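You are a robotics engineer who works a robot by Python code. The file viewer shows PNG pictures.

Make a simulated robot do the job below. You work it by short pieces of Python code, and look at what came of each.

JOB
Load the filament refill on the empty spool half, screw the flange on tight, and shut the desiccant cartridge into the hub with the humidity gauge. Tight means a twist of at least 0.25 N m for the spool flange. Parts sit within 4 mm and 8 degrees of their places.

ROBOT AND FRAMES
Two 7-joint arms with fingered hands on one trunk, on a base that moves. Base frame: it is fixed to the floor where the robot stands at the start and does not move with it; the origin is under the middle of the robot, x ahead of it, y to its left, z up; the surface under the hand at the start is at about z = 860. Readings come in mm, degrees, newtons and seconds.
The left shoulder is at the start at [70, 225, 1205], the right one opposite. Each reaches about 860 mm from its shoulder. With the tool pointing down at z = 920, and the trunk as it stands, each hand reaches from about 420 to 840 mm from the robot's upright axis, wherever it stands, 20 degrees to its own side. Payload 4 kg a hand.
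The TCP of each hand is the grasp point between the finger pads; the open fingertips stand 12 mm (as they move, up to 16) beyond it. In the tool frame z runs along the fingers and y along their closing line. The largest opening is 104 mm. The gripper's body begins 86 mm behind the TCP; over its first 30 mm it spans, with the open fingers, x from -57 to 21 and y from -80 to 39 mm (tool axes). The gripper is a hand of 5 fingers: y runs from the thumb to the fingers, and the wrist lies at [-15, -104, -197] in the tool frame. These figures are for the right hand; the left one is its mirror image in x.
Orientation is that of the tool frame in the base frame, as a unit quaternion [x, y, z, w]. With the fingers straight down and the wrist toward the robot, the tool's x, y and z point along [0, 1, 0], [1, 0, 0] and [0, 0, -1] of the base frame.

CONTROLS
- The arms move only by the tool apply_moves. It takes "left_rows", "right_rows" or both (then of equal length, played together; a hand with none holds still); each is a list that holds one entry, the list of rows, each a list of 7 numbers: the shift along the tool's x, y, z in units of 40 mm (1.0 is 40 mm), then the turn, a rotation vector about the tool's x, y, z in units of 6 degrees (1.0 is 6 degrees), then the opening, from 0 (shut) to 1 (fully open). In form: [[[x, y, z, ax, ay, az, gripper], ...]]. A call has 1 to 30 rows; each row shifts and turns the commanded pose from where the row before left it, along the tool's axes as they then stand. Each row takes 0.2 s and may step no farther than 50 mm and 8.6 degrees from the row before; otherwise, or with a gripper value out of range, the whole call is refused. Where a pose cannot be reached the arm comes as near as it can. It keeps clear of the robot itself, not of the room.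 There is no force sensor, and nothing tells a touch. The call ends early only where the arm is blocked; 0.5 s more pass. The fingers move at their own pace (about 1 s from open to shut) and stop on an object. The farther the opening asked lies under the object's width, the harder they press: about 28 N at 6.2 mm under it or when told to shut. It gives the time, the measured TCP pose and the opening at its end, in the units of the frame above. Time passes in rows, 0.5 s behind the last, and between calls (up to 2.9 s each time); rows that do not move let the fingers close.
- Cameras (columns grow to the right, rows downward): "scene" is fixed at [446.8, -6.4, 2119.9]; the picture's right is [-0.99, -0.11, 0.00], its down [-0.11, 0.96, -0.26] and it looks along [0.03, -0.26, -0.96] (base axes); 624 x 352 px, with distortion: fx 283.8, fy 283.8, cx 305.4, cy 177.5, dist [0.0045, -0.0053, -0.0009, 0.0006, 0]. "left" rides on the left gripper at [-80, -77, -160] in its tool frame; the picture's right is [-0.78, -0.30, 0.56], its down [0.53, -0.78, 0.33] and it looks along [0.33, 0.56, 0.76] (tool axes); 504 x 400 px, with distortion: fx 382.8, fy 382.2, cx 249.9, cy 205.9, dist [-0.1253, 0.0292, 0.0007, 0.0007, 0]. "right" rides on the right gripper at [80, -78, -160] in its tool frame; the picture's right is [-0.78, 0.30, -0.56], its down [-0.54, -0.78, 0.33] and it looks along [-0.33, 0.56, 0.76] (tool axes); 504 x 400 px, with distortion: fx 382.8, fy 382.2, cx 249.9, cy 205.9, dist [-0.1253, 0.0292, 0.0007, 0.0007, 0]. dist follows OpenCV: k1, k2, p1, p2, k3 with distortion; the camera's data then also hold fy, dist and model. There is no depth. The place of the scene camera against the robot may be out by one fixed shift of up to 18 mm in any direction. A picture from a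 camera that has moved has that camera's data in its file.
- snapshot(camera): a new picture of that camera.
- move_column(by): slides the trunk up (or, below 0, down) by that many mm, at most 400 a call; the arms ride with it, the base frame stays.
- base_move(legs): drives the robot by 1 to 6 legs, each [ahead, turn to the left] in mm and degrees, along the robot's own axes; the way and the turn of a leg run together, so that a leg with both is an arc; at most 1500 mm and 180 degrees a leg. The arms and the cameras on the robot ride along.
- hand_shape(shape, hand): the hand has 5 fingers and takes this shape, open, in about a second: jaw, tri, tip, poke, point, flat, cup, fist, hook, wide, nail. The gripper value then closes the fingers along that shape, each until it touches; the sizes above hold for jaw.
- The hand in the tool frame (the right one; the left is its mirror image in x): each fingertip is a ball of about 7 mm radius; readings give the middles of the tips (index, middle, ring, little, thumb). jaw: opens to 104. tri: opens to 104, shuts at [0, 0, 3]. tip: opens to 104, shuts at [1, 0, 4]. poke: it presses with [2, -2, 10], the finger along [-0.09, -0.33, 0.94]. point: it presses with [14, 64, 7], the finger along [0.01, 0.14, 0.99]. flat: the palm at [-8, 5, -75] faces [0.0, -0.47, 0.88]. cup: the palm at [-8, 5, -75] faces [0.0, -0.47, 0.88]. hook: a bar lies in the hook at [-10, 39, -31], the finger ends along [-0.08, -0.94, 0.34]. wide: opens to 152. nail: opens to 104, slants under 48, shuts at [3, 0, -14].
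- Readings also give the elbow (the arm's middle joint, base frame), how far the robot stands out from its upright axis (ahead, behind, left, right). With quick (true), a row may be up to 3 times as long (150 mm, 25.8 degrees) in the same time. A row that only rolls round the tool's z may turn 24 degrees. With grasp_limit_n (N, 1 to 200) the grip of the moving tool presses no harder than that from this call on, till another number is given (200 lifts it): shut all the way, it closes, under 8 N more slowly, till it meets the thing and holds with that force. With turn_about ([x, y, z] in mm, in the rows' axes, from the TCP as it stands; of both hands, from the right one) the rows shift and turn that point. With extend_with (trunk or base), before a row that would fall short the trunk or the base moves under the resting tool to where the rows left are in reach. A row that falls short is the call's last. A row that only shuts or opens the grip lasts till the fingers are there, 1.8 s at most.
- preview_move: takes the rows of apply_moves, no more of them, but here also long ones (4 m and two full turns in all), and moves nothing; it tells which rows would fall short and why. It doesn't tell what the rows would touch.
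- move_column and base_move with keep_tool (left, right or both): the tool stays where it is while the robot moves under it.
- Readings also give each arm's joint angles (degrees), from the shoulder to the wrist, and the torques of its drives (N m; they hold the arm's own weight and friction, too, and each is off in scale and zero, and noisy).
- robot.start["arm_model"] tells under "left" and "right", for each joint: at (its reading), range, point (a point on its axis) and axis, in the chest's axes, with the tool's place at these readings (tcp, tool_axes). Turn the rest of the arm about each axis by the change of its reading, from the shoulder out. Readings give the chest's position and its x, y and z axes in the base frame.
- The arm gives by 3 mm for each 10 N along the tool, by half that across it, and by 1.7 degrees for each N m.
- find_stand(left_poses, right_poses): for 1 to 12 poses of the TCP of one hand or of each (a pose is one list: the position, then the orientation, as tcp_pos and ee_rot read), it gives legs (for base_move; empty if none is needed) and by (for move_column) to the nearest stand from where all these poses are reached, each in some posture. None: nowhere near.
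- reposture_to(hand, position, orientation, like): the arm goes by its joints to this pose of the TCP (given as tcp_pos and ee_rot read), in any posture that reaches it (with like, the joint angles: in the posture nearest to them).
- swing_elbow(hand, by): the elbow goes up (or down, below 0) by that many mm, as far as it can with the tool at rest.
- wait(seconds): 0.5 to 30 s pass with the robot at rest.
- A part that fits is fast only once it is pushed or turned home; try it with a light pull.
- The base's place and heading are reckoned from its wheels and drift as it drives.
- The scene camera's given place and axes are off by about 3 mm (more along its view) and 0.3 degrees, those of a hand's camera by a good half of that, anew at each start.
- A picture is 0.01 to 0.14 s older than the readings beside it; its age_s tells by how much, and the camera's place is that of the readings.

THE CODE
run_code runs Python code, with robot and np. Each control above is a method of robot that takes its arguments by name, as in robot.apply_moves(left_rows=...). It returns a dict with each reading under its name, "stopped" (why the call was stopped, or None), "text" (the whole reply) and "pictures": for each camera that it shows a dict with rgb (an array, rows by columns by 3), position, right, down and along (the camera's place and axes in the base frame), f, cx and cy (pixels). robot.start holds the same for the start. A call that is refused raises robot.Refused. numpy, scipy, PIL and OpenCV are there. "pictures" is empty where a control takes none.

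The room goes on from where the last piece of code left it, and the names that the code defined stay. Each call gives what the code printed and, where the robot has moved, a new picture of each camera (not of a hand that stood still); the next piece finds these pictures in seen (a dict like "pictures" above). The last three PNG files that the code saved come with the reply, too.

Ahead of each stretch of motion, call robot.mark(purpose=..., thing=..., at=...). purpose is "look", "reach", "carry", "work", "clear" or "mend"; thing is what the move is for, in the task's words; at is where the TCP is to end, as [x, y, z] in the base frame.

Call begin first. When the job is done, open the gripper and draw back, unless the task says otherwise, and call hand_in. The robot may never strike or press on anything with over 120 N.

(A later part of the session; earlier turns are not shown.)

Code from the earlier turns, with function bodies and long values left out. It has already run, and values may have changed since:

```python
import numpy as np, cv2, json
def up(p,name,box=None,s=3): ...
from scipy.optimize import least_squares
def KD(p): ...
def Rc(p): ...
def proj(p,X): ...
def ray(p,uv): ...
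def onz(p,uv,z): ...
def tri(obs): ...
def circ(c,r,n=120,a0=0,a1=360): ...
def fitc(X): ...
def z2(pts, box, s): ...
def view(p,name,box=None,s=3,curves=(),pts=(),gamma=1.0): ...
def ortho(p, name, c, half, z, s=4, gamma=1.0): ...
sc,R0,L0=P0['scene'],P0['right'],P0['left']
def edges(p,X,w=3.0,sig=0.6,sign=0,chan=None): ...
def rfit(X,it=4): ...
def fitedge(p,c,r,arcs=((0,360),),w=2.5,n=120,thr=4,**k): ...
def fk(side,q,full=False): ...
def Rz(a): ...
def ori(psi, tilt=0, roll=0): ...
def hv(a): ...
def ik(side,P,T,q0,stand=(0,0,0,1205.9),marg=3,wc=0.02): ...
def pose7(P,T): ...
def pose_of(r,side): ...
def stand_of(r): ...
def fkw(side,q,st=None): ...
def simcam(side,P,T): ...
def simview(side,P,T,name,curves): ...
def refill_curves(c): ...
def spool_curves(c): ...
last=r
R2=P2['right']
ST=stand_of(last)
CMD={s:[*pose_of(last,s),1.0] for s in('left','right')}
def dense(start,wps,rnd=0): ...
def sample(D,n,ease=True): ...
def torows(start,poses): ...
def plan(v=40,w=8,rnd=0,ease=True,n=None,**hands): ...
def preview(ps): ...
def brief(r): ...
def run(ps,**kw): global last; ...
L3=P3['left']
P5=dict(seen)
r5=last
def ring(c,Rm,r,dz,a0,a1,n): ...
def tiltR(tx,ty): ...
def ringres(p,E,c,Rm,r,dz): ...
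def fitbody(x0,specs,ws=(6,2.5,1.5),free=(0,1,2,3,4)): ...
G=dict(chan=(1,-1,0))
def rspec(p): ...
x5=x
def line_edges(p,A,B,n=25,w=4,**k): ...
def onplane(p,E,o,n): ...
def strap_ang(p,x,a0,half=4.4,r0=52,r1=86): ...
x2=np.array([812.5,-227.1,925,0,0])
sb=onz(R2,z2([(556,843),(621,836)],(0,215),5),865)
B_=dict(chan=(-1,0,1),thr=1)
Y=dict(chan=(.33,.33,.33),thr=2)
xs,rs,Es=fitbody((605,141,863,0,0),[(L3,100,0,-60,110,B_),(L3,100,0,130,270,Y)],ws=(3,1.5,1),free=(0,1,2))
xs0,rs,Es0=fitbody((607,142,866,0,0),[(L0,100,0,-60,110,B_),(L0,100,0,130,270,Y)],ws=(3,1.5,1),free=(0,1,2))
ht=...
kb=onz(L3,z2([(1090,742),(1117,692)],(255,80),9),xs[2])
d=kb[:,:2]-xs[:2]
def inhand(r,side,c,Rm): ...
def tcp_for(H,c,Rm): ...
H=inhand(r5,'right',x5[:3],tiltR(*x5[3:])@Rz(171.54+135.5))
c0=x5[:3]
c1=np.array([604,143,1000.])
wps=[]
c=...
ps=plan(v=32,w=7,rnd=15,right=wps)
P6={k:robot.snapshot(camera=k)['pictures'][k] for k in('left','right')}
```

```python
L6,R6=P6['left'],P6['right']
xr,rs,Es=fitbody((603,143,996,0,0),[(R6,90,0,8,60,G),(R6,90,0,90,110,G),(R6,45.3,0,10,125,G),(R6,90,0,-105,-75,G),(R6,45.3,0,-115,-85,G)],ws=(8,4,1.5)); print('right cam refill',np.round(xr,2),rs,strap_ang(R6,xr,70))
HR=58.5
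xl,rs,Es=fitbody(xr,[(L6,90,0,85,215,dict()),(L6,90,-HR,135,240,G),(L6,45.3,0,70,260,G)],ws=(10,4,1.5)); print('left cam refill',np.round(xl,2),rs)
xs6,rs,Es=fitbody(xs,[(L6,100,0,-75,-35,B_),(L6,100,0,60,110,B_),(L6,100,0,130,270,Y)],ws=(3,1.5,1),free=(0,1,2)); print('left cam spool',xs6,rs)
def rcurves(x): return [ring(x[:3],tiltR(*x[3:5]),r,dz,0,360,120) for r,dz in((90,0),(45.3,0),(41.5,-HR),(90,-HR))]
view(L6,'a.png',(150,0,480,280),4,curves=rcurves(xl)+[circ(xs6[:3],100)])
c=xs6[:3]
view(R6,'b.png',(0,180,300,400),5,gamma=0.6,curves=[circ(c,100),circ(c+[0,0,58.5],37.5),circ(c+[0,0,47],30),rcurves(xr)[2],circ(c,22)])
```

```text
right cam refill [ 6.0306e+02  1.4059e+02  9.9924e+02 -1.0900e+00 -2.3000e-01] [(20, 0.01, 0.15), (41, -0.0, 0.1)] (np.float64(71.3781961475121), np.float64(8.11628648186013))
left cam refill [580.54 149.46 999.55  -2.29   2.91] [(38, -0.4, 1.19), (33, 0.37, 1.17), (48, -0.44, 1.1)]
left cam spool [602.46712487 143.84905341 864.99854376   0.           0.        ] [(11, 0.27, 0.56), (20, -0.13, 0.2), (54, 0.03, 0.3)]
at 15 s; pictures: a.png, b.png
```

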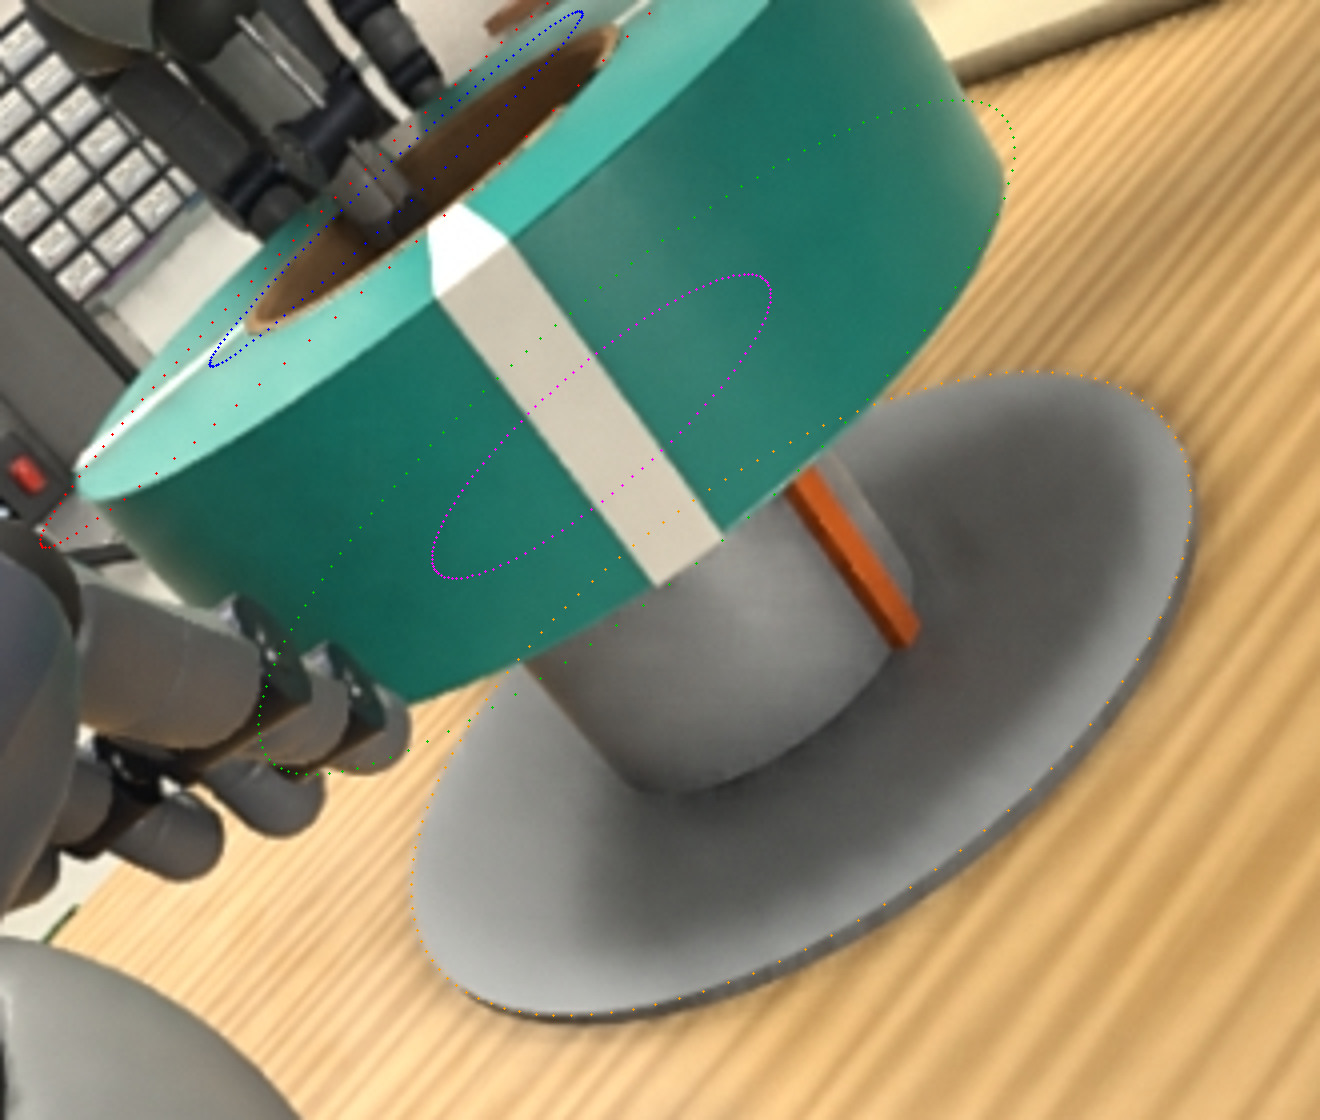

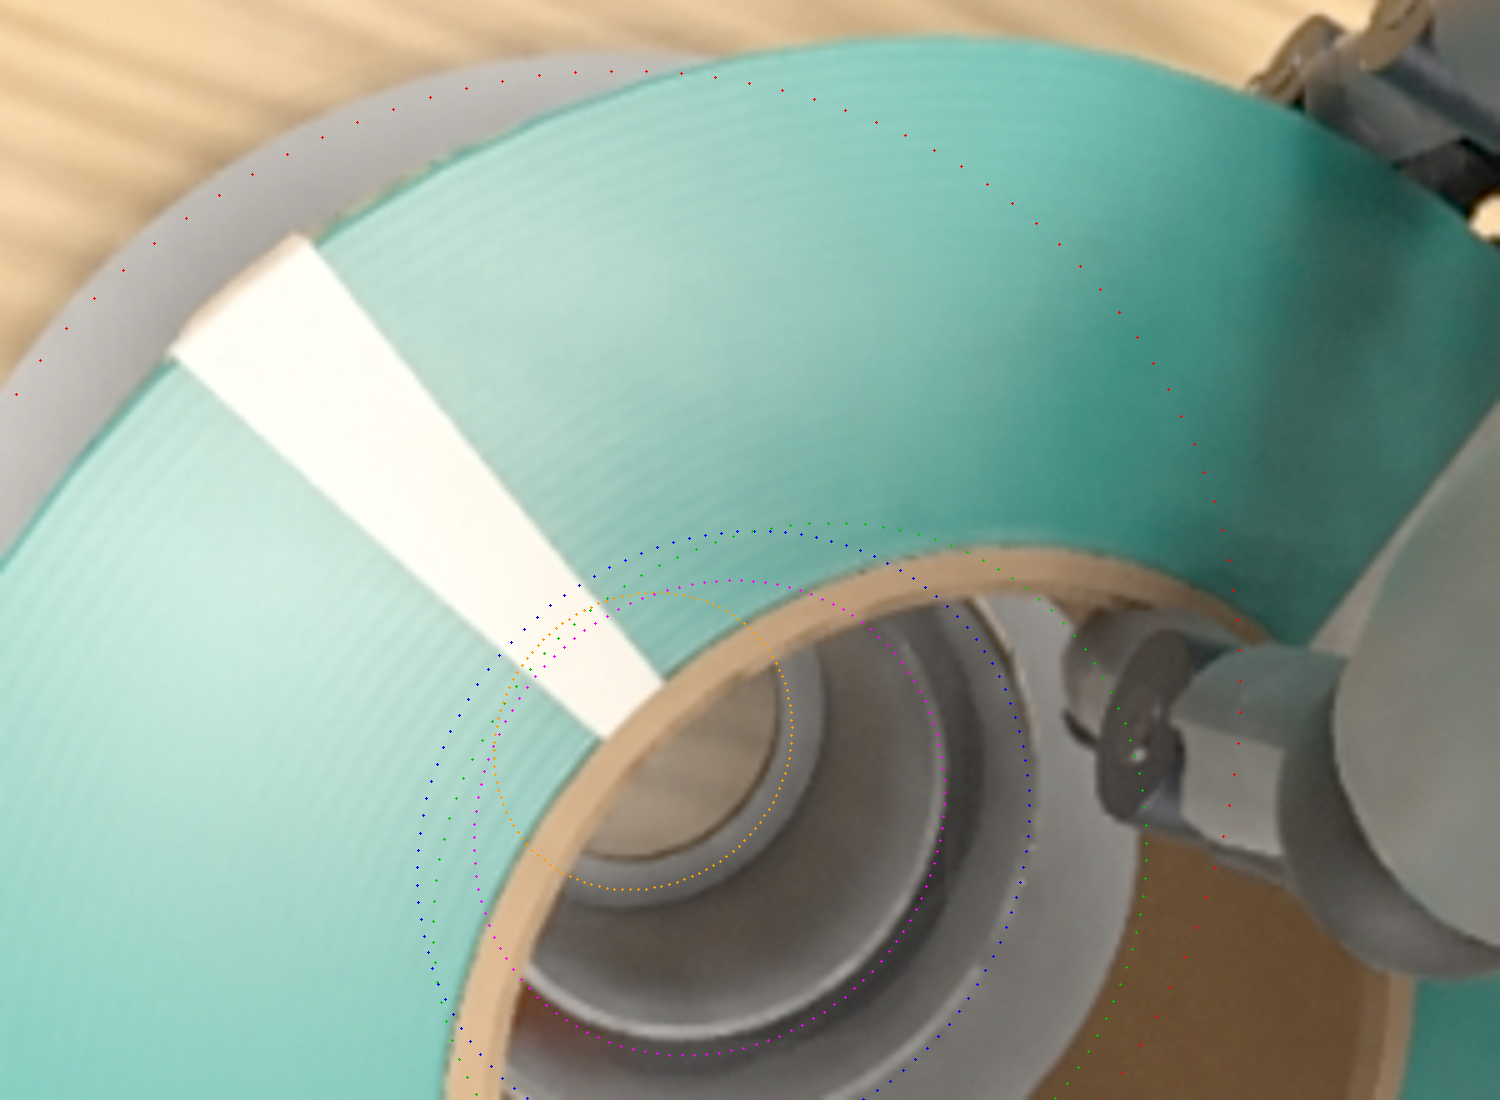

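```python
def fitpts(x0,items,free=(0,1,2,3,4)):
    x=np.array(x0,float); free=list(free)
    def f(y):
        z=x.copy(); z[free]=y; out=[]
        for p,E,r,dz in items:
            uv=proj(p,ring(z[:3],tiltR(*z[3:5]),r,dz,0,360,1441)); d=E[:,None]-uv[None,:-1]; i=np.linalg.norm(d,axis=2).argmin(1)
            t=uv[i+1]-uv[i]; t/=np.linalg.norm(t,axis=1,keepdims=True); dd=E-uv[i]; out.append(dd[:,0]*t[:,1]-dd[:,1]*t[:,0])
        return np.concatenate(out)
    o=least_squares(f,x[free],diff_step=None,x_scale=1.0); x[free]=o.x; return x,np.round(o.fun,1)
bL=(150,0)
tp=z2([(77,478),(100,498),(200,462),(300,400),(420,315),(520,233),(650,120),(765,5),(150,355),(250,258)],bL,4)
bt=z2([(420,700),(520,662),(640,594),(730,530),(880,400),(960,295),(1003,200)],bL,4)
co=z2([(246,325),(300,258),(500,85),(590,28),(622,35),(580,90),(300,315)],bL,4)
xl,res=fitpts((603,141,997,-1,-2.5),[(L6,tp,90,0),(L6,bt,90,-HR),(L6,co,45.3,0)]); print(xl,res)
def fitfree(x0,specs,ws=(2,1.2)):
    return fitbody(x0,specs,ws=ws)
for HR in (57,58,59,60):
    x,rs,Es=fitbody(xl,[(L6,90,0,85,155,dict()),(L6,90,0,168,200,dict()),(L6,90,-HR,128,155,G),(L6,90,-HR,168,232,G),(L6,45.3,0,70,150,G),(L6,45.3,0,175,240,G)],ws=(2.5,1.2)); print(HR,'left cam refill',np.round(x,2),rs)
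bR=(0,180)
cb=z2([(1135,850),(1125,930),(1090,1010),(1030,1090),(1072,610)],bR,5)
top_=z2([(0,572),(100,440),(340,228),(500,140),(700,66),(940,35),(1100,50),(1300,115),(1450,208)],bR,5)
top_=np.vstack([top_,z2([(1400,850),(1398,930),(1390,995)],(0,150),4)])
co_=z2([(445,1080),(490,900),(570,775),(700,655),(850,573),(1020,543),(1180,585),(1415,1000),(1412,1090)],bR,5)
xr,res=fitpts(xr,[(R6,top_,90,0),(R6,co_,45.3,0),(R6,cb,41.5,-58.5)]); print('right',xr,res)
hb=z2([(980,600),(1020,675),(1036,770),(1028,860),(990,960),(940,1030),(860,1095)],bR,5)
sf=z2([(0,385),(100,275),(250,160),(420,80),(600,50),(700,55)],bR,5)
xsr,res=fitpts(xs6,[(R6,hb,38,58.5),(R6,sf,100,0)],free=(0,1,2)); print('right spool',xsr,res)
view(L6,'a.png',(150,0,480,280),4,curves=rcurves(xl)+[circ(xs6[:3],100)])
c=xsr[:3]
view(R6,'b.png',(0,180,370,400),4,gamma=0.6,curves=[circ(c,100),circ(c+[0,0,58.5],38)]+rcurves(xr)[:3])
```

```text
[ 6.01391590e+02  1.36243800e+02  9.93783317e+02  4.03408013e-01
 -2.08814188e+00] [-1.4 -0.9 -0.9 -0.7 -0.8 -0.1 -0.  -0.  -1.3  0.4  0.9  0.7  0.8  1.
  0.   0.4 -1.2 -0.5  1.6  1.  -0.6 -0.9  0.6  0.5]
57 left cam refill [ 5.9783e+02  1.3728e+02  9.9430e+02  3.7000e-01 -1.7900e+00] [(28, -0.09, 0.19), (11, -0.1, 0.22), (10, 0.19, 0.19), (25, 0.0, 0.21), (32, -0.04, 0.16), (26, -0.01, 0.22)]
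58 left cam refill [ 6.0037e+02  1.3659e+02  9.9383e+02  3.1000e-01 -1.7600e+00] [(28, -0.31, 0.36), (11, -0.27, 0.27), (10, 0.55, 0.14), (25, -0.0, 0.51), (32, -0.06, 0.25), (26, -0.09, 0.23)]
59 left cam refill [ 6.0291e+02  1.3605e+02  9.9345e+02  3.2000e-01 -1.8400e+00] [(28, -0.43, 0.44), (12, -0.32, 0.3), (10, 0.86, 0.09), (25, 0.02, 0.78), (32, -0.06, 0.29), (26, -0.18, 0.31)]
60 left cam refill [ 6.0536e+02  1.3561e+02  9.9310e+02  3.3000e-01 -1.9300e+00] [(28, -0.52, 0.48), (12, -0.38, 0.38), (10, 1.05, 0.05), (25, 0.02, 0.95), (32, -0.05, 0.32), (26, -0.28, 0.4)]
right [ 6.03167327e+02  1.40050477e+02  9.95918033e+02 -1.62684356e-01
 -2.05818027e+00] [ 0.3  0.2  0.1  0.4 -0.2 -0.6 -0.5 -0.2 -0.   1.8  0.7 -0.  -0.3 -1.
 -0.2  0.6 -0.  -0.4  1.1  0.2 -1.9  0.6 -0.6 -0.5 -0.4 -1. ]
right spool [605.0371032  145.16155856 867.05543528   0.           0.        ] [-1.1 -0.4  0.6  0.7  0.3 -0.2 -0.5 -1.2  0.5  0.9  0.1 -0.   0.1]
at 15 s; pictures: a.png, b.png
```

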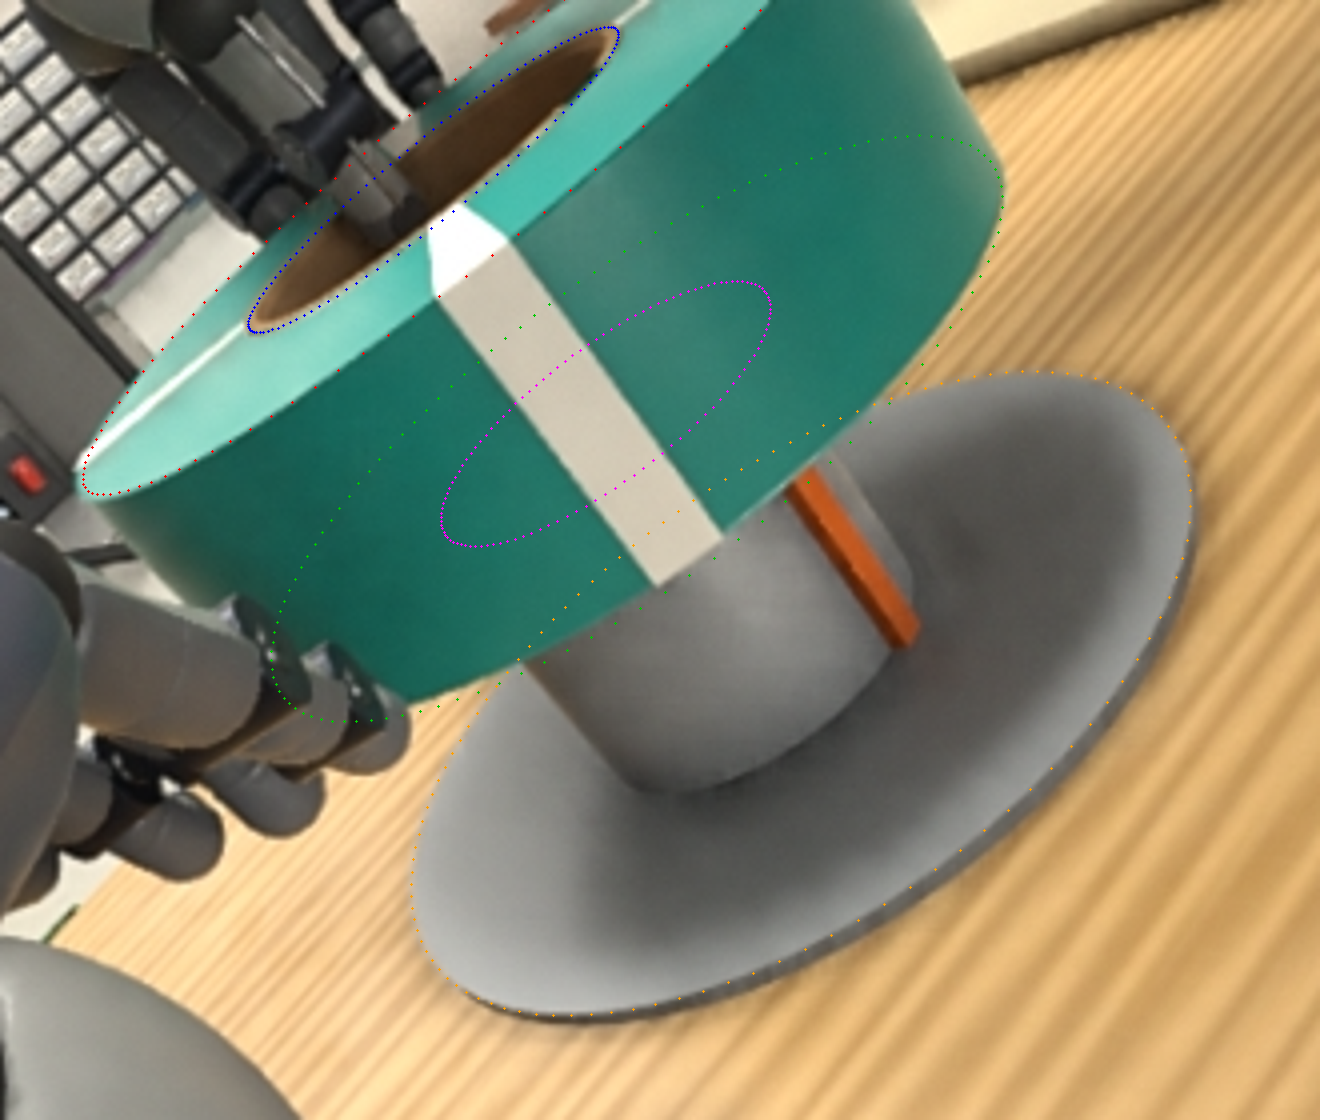

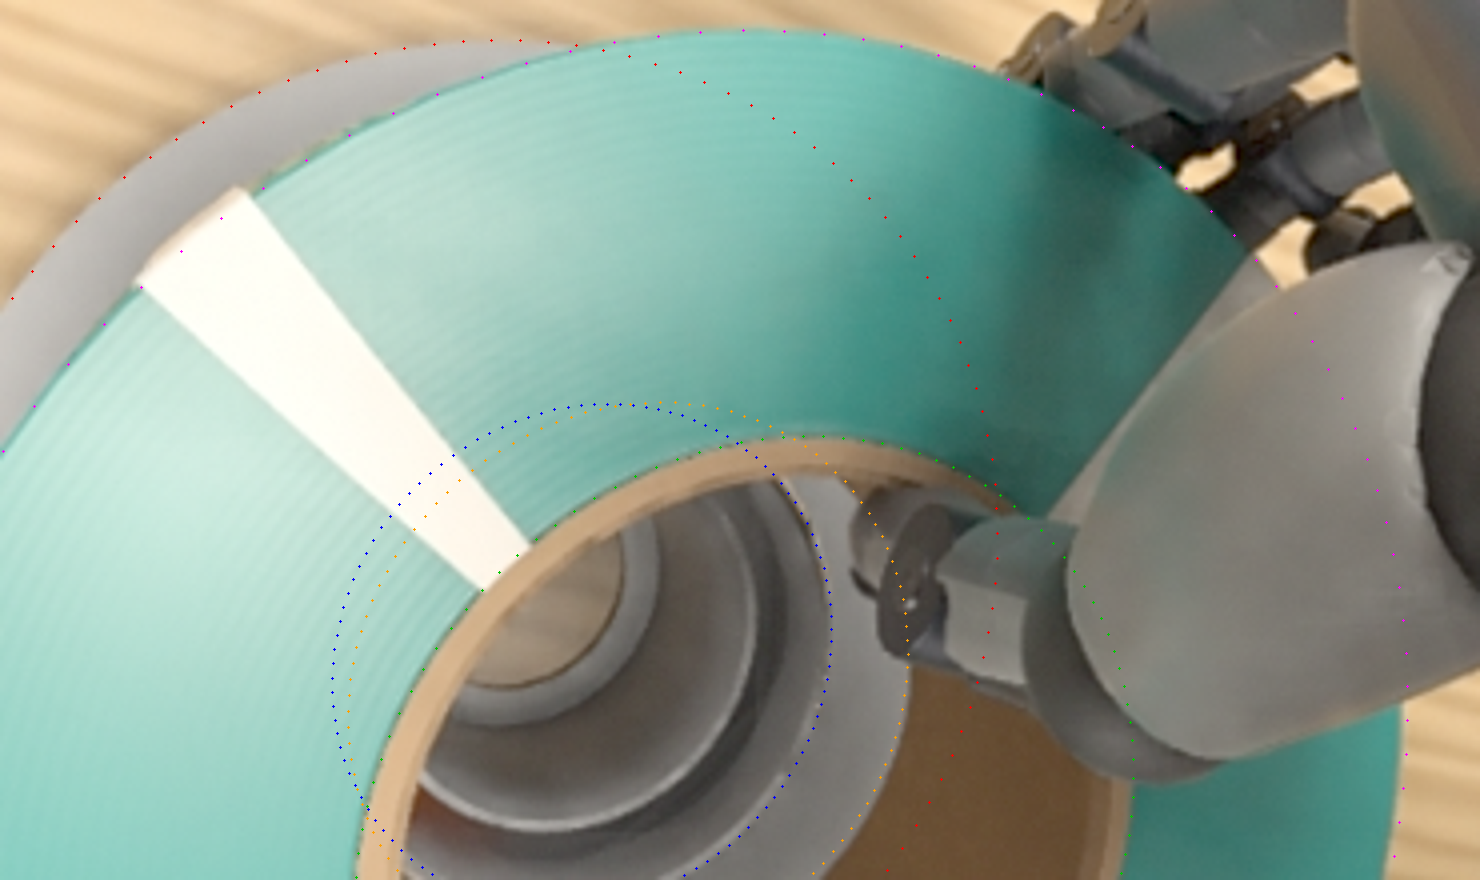

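```python
HR=57
print('strap R',strap_ang(R6,xr,71))
x,rs,Es=fitbody(xl,[(L6,90,0,85,155,dict()),(L6,90,0,168,200,dict()),(L6,90,-HR,128,155,G),(L6,90,-HR,168,232,G),(L6,45.3,0,70,150,G),(L6,45.3,0,175,240,G)],ws=(2.5,1.2)); xl=x
def oncyl(p,uv,c,Rm,r):
    d=ray(p,uv)@Rm; o=(p['position']-c)@Rm; a=(d[:,:2]**2).sum(1); b=2*d[:,:2]@o[:2]; cc=o[:2]@o[:2]-r*r
    t=(-b-np.sqrt(b*b-4*a*cc))/(2*a); X=o+d*t[:,None]; return np.c_[np.degrees(np.arctan2(X[:,1],X[:,0])),X[:,2]]
print('strap L',oncyl(L6,z2([(437,296),(512,243),(657,585),(723,538)],bL,4),xl[:3],tiltR(*xl[3:]),90.5))
print('key L',oncyl(L6,z2([(908,648),(921,626),(797,487),(816,468)],bL,4),xs6[:3],np.eye(3),44.3))
```

```text
strap R (np.float64(71.59745405965782), np.float64(8.171343488955586))
strap L [[ 1.57231549e+02  1.20580933e-01]
 [ 1.65319818e+02 -5.96462221e-01]
 [ 1.57136272e+02 -5.71076622e+01]
 [ 1.65048922e+02 -5.71000759e+01]]
key L [[-158.2214381    -0.32389546]
 [-149.22790086   -0.71057689]
 [-157.9642421    43.57472945]
 [-148.12575976   42.02730013]]
at 15 s; pictures: none, as the robot has not moved
```

```python
def cmdhand(side,c,Rm): # object pose relative to the commanded pose
    P,T=CMD[side][:2]; return T.T@(np.array(c)-P),T.T@Rm
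H=cmdhand('right',(603.2,140.05,995.9),tiltR(0.1,-1.9)@Rz(-153.1))
tg=lambda z:(*tcp_for(H,(605.0,145.8,z),Rz(-153.5)),0)
ps=plan(v=6,w=2,rnd=3,right=[tg(990),tg(968)]); r7=run(ps)
P7={k:robot.snapshot(camera=k)['pictures'][k] for k in('left','right')}
def lfit(p,x0): return fitbody(x0,[(p,90,0,85,155,dict()),(p,90,0,168,200,dict()),(p,90,-HR,138,155,G),(p,90,-HR,168,232,G),(p,45.3,0,70,150,G),(p,45.3,0,175,240,G)],ws=(5,2.5,1.2))
x,rs,_=lfit(P7['left'],(600,143.5,966.5,0,0)); print(np.round(x,2),rs)
view(P7['left'],'a.png',(150,0,480,280),4,curves=rcurves(x)+[circ(xs6[:3],100)])
view(P7['right'],'b.png',(0,150,380,400),4,gamma=0.6)
```

```text
t 16.8 stopped None
left [462.4 250.3 929.9] err [ 0.4  0.3 -0.1] rot err [0.04 0.08 0.  ] w 103.5 
  q [35.3, 55.1, -63.1, 133.1, 19.0, -36.7, 40.3] tq [10.08, 4.47, 5.88, 2.58, 0.05, 0.89, 0.02] 
  tips [[-6.0, 58.1, 3.8], [10.1, 58.7, 3.3], [28.0, 59.5, -0.2], [42.7, 57.1, -18.5], [0.7, -58.2, 2.8]]
right [660.9 144.1 957.3] err [-1.7  0.4 -0.1] rot err [-0.54  0.07 -0.  ] w 54.2 
  q [74.3, 28.3, -72.4, 90.4, 57.1, -99.4, 81.3] tq [20.54, 0.73, 9.96, 2.93, -0.31, 0.18, 0.07] 
  tips [[6.6, 43.9, 6.4], [-10.8, 41.1, 4.0], [-27.0, 40.6, -0.8], [-42.3, 41.9, -12.0], [0.5, -20.2, 3.3]]
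[ 5.9861e+02  1.4227e+02  9.6685e+02  8.1000e-01 -1.0000e-01] [(28, 0.17, 0.6), (12, -0.05, 0.2), (8, -0.03, 0.08), (25, -0.0, 0.21), (32, -0.11, 0.12), (26, 0.11, 0.2)]
at 17 s; pictures: scene, right, a.png, b.png
```

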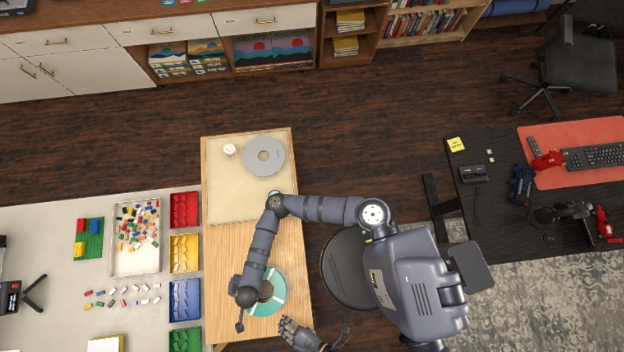

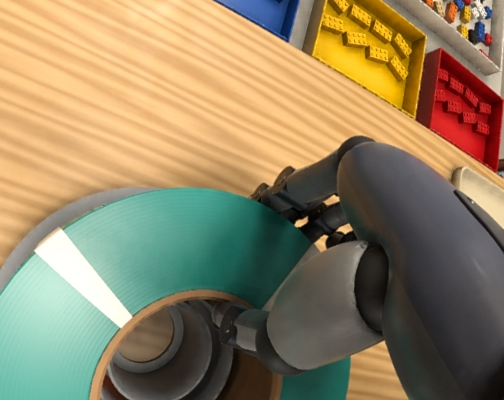

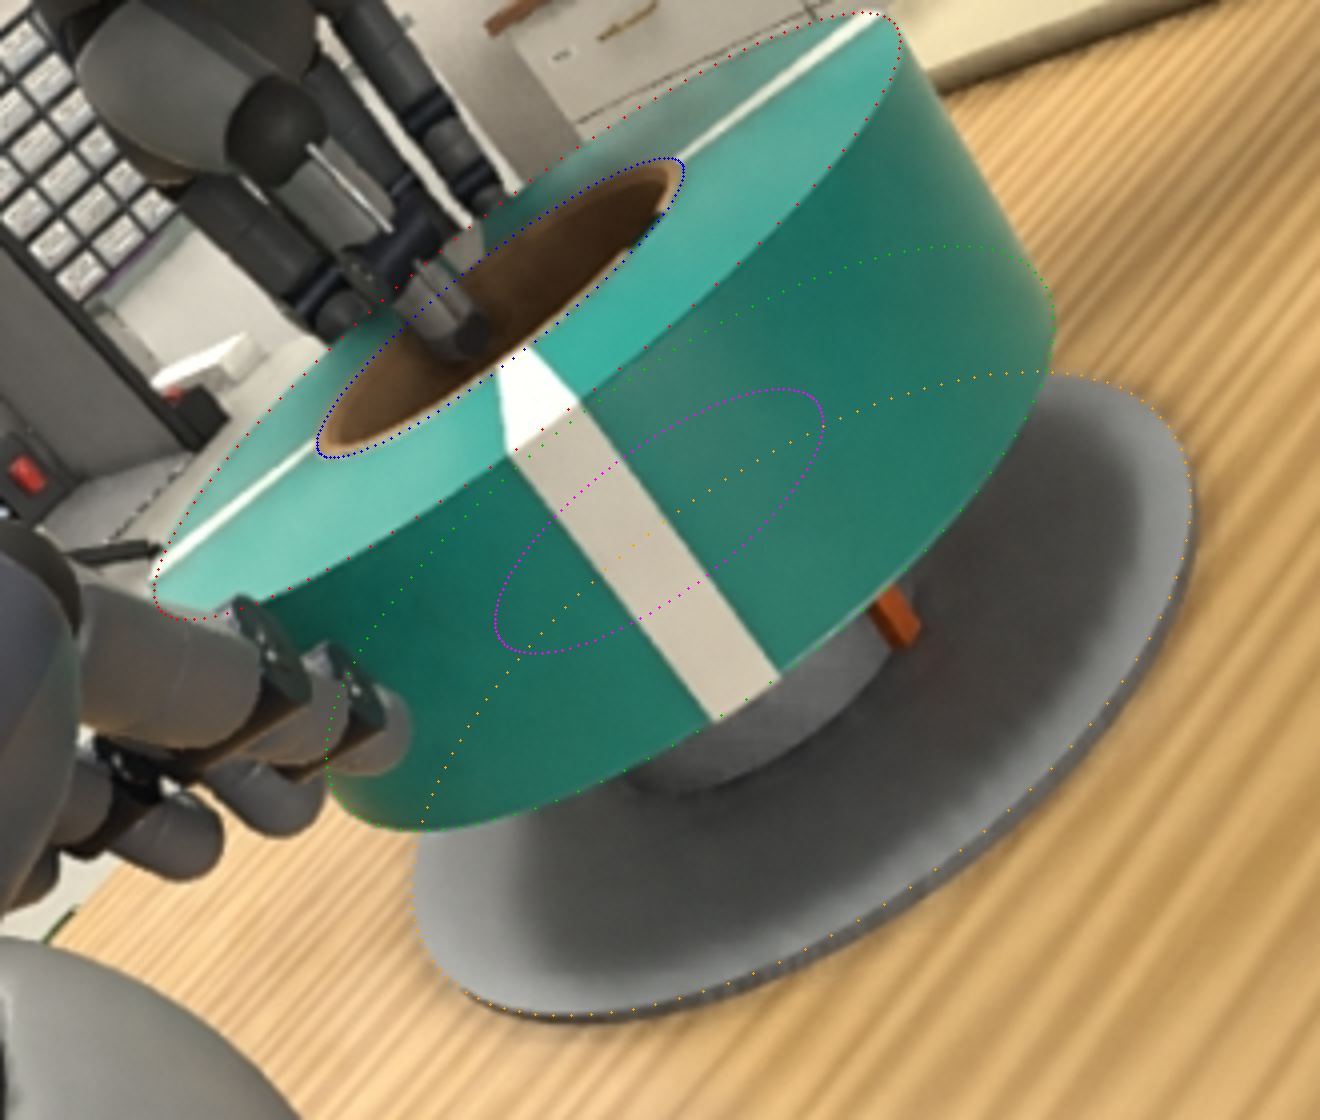

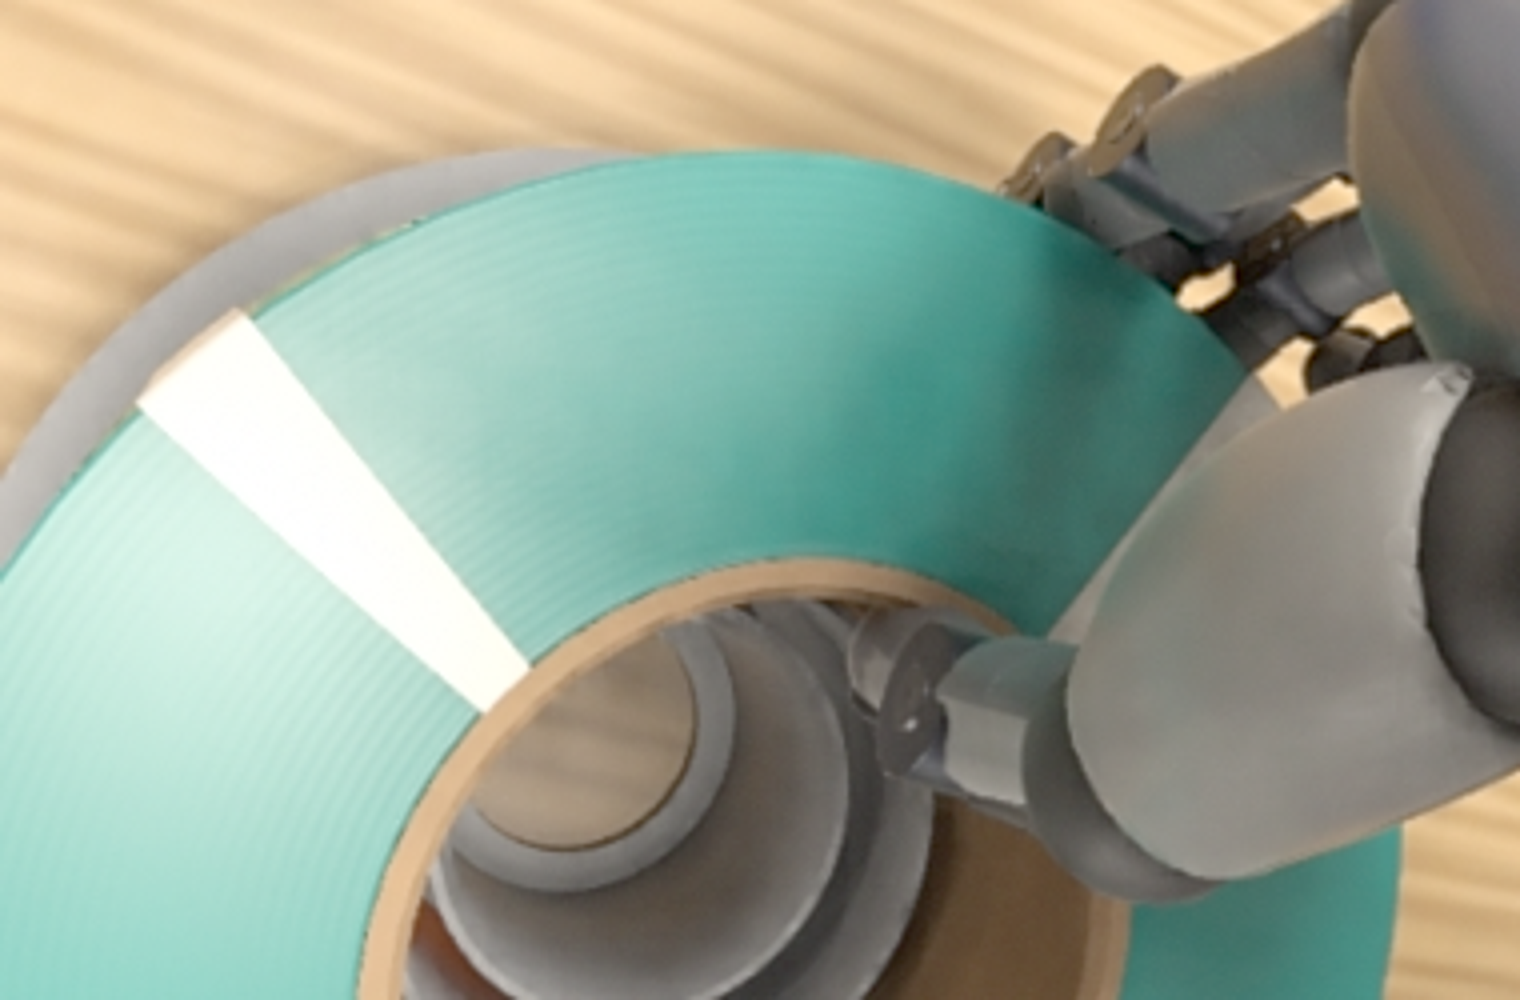

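```python
tg=lambda z:(*tcp_for(H,(605.2,146.4,z),Rz(-153.5)),0)
ps=plan(v=7,w=2,right=[tg(940.5)]); r=run(ps)
Pa=robot.snapshot(camera='left')['pictures']['left']
x,rs,_=lfit(Pa,(598.8,143,939.5,0.5,0)); print(np.round(x,2),rs)
r=run({'right':[tuple(CMD['right'])]*3},grasp_limit_n=4)
P8={k:robot.snapshot(camera=k)['pictures'][k] for k in('left','right')}
view(Pa,'a.png',(150,0,480,280),3,curves=rcurves(x)+[circ(xs6[:3],100)])
view(P8['left'],'b.png',(150,0,480,280),4)
```

```text
t 18.3 stopped None
left [462.4 250.3 929.9] err [ 0.4  0.3 -0.1] rot err [0.04 0.08 0.  ] w 103.5 
  q [35.0, 55.1, -63.2, 132.9, 18.7, -36.5, 40.4] tq [10.37, 4.43, 5.62, 2.37, 0.08, 0.96, 0.07] 
  tips [[-6.0, 58.1, 3.8], [10.1, 58.7, 3.3], [28.0, 59.5, -0.2], [42.7, 57.1, -18.5], [0.7, -58.2, 2.8]]
right [660.6 144.8 928.4] err [-2.2  0.5 -1.5] rot err [-0.54  0.07 -0.  ] w 54.2 
  q [72.0, 28.5, -74.2, 89.7, 55.3, -96.3, 81.7] tq [20.58, 0.8, 10.28, 3.08, -0.32, 0.17, 0.05] 
  tips [[6.6, 43.9, 6.4], [-10.8, 41.1, 4.0], [-27.0, 40.6, -0.8], [-42.3, 41.9, -12.0], [0.5, -20.2, 3.3]]
[ 5.9821e+02  1.4248e+02  9.3908e+02  1.0800e+00 -1.0000e-01] [(23, 0.09, 0.64), (12, -0.1, 0.15), (8, 0.0, 0.03), (25, 0.03, 0.29), (32, -0.04, 0.08), (26, 0.08, 0.21)]
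t 19.4 stopped None
left [461.9 250.  929.9] err [-0.1  0.  -0.1] rot err [0.17 0.03 0.1 ] w 103.5 
  q [35.0, 55.0, -63.2, 132.9, 18.6, -36.4, 40.4] tq [10.47, 4.6, 5.96, 2.99, 0.11, 0.97, 0.03] 
  tips [[-6.0, 58.1, 3.8], [10.1, 58.7, 3.3], [28.0, 59.5, -0.2], [42.7, 57.1, -18.5], [0.7, -58.2, 2.8]]
right [662.3 143.8 931. ] err [-0.5 -0.5  1.1] rot err [ 0.   -0.19 -0.17] w 55.6 
  q [72.2, 28.5, -74.0, 89.7, 55.2, -96.2, 81.7] tq [15.3, -0.13, 6.37, 2.47, 0.26, -0.03, -0.06] 
  tips [[6.6, 43.9, 6.4], [-11.4, 36.5, 3.6], [-27.3, 40.4, 0.1], [-40.9, 38.2, -11.0], [-0.6, -15.5, 0.9]]
at 21 s; pictures: scene, right, a.png, b.png
```

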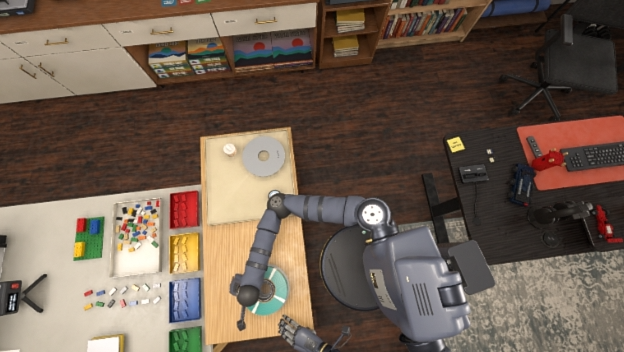

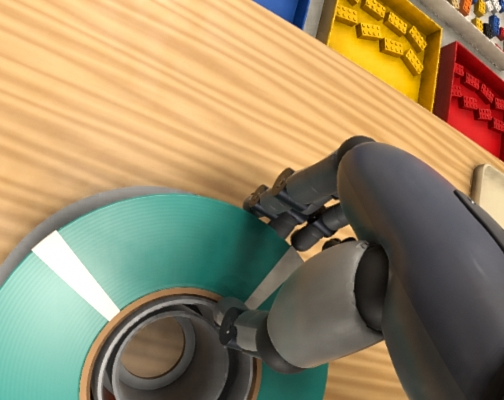

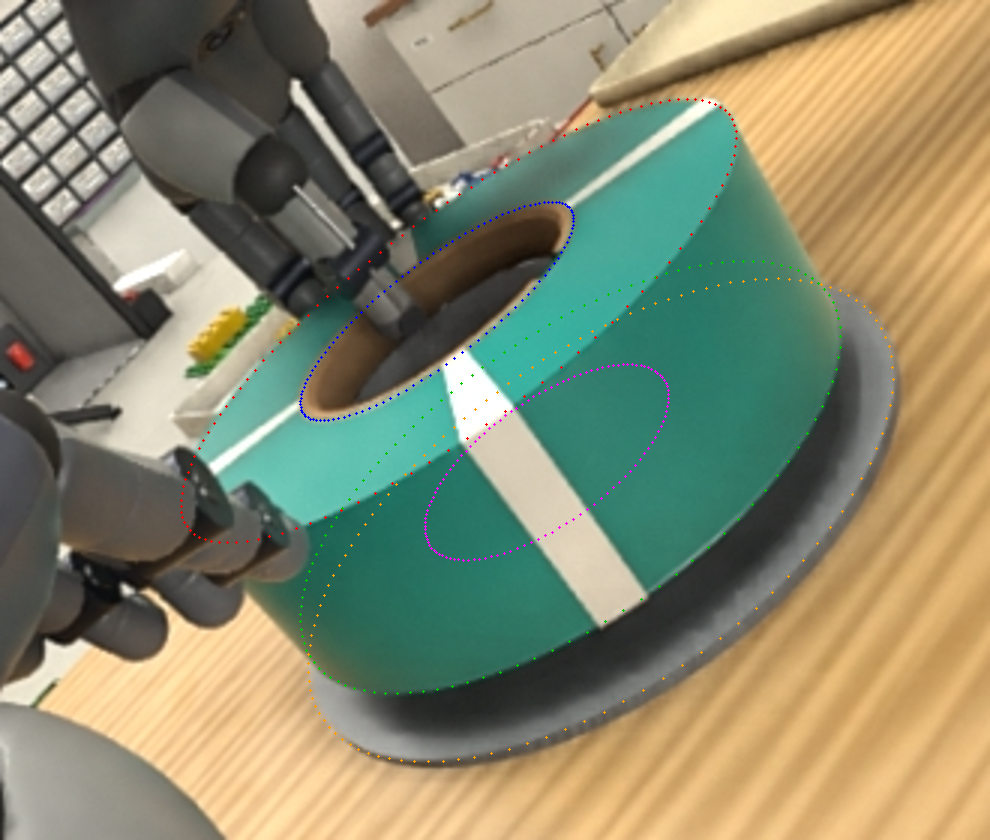

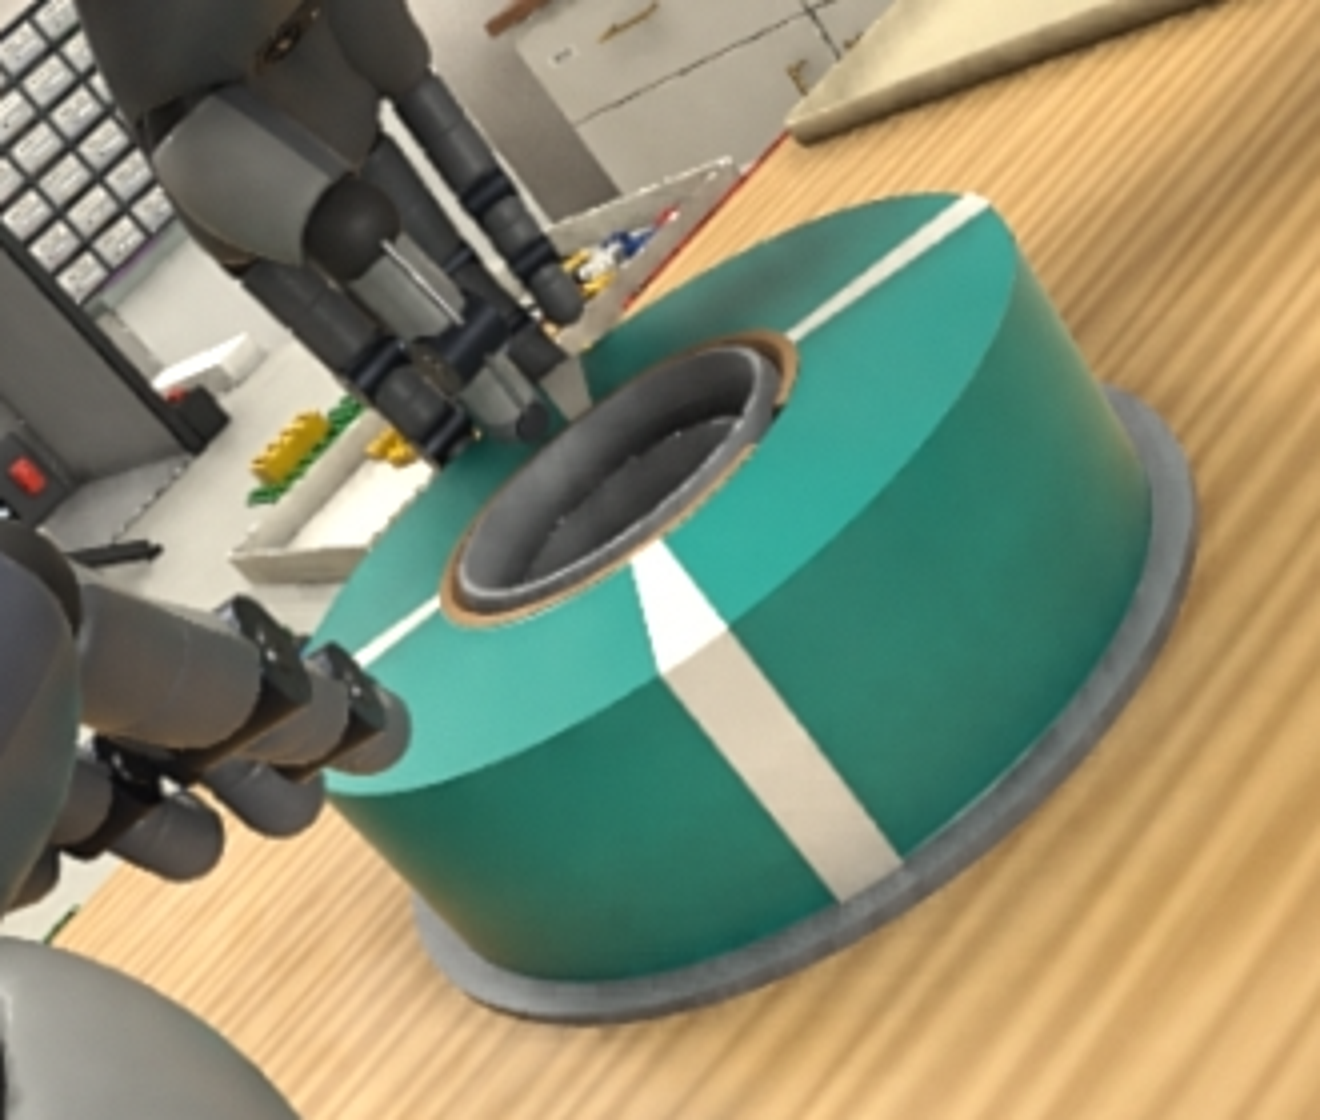

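```python
x8,rs,_=lfit(P8['left'],(598.5,143,922,0,0)); print(np.round(x8,2),rs)
FL=np.array([697,-432.5,881.])
PSI=45; Tf=ori(PSI,0,0)
Ph=FL+60*hv(PSI)+[0,0,110]
P,T,g=CMD['right']
ps=plan(v=45,w=8,rnd=30,right=[(P+[3,0,25],T,0.8),(P+[10,-30,75],ori(0,12),0.92),(Ph+[0,90,20],ori(35,2),0.92),(Ph,Tf,0.92)])
preview(ps)
q=np.array(last['right_joint angles'])
for psi in (160,130,90,50,10,-30,-60,-80):
    q,e=ik('right',np.array([605,145,930])+58*hv(psi),ori(psi,0),q,ST); print(psi,np.round(q),round(e,1))
```

```text
[ 5.9823e+02  1.4460e+02  9.2476e+02 -6.0000e-02  1.1000e-01] [(28, 0.08, 0.41), (12, -0.19, 0.18), (8, 0.12, 0.09), (25, 0.06, 0.3), (32, -0.11, 0.12), (26, -0.0, 0.11)]
15 rows: every row is in reach
right fingertips at the last pose, as now bent (base frame): [[765.0, -354.0, 986.0], [772.0, -372.0, 988.0], [785.0, -381.0, 992.0], [795.0, -392.0, 1003.0], [724.0, -404.0, 990.0]]
160 [ 76.  27. -82.  81. 114. -85. -84.] 0.0
130 [ 69.  30. -73.  87. 102. -73. -56.] 0.0
90 [ 66.  34. -71.  96.  77. -60. -10.] 0.0
50 [ 69.  36. -77. 102.  49. -65.  43.] 0.0
10 [ 82.  33. -94. 103.  44. -82.  90.] 0.0
-30 [  96.   24. -112.   99.   64.  -94.  131.] 0.0
-60 [ 102.   18. -120.   93.   86.  -97.  156.] 0.0
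-80 [ 110.   10. -134.   88.  108.  -89.  169.] 0.0
at 23 s; pictures: scene
```

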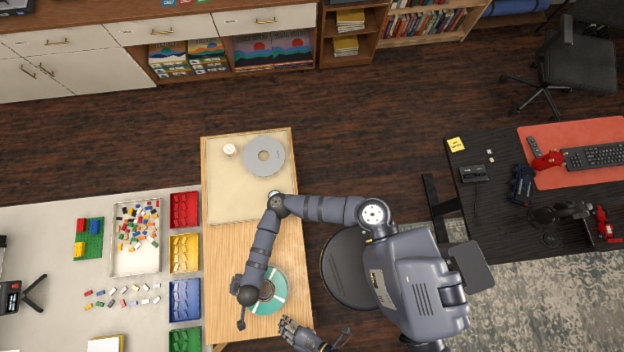

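```python
robot.mark(purpose="reach",thing="spool flange",at=[739,-390,882])
r9=run(ps,grasp_limit_n=200)
P9={k:robot.snapshot(camera=k)['pictures'][k] for k in('left','right','scene')}
R9=P9['right']
view(R9,'a.png',(0,100,380,400),4,curves=[circ(FL,100),circ(FL,27)])
```

```text
t 28.0 stopped None
left [460.9 251.5 930.1] err [-1.1  1.5  0.1] rot err [ 0.12 -0.04 -0.07] w 103.5 
  q [35.5, 55.2, -63.1, 133.3, 19.2, -36.9, 40.3] tq [10.08, 4.0, 6.03, 2.28, 0.07, 0.91, -0.04] 
  tips [[-6.0, 58.1, 3.8], [10.1, 58.7, 3.3], [28.0, 59.5, -0.2], [42.7, 57.1, -18.5], [0.7, -58.2, 2.8]]
right [ 737.1 -390.   992.3] err [-2.3  0.1  1.3] rot err [-0.27  0.24 -0.28] w 95.6 
  q [64.0, 97.2, -70.7, 74.5, 122.8, -59.2, -51.8] tq [4.86, 7.71, 7.46, -0.3, 0.57, 0.52, 0.0] 
  tips [[6.2, 50.5, 4.9], [-10.6, 53.4, 4.0], [-26.6, 55.0, 0.9], [-41.6, 52.6, -17.3], [0.8, -56.5, 3.5]]
at 28 s; pictures: scene, right, a.png
```

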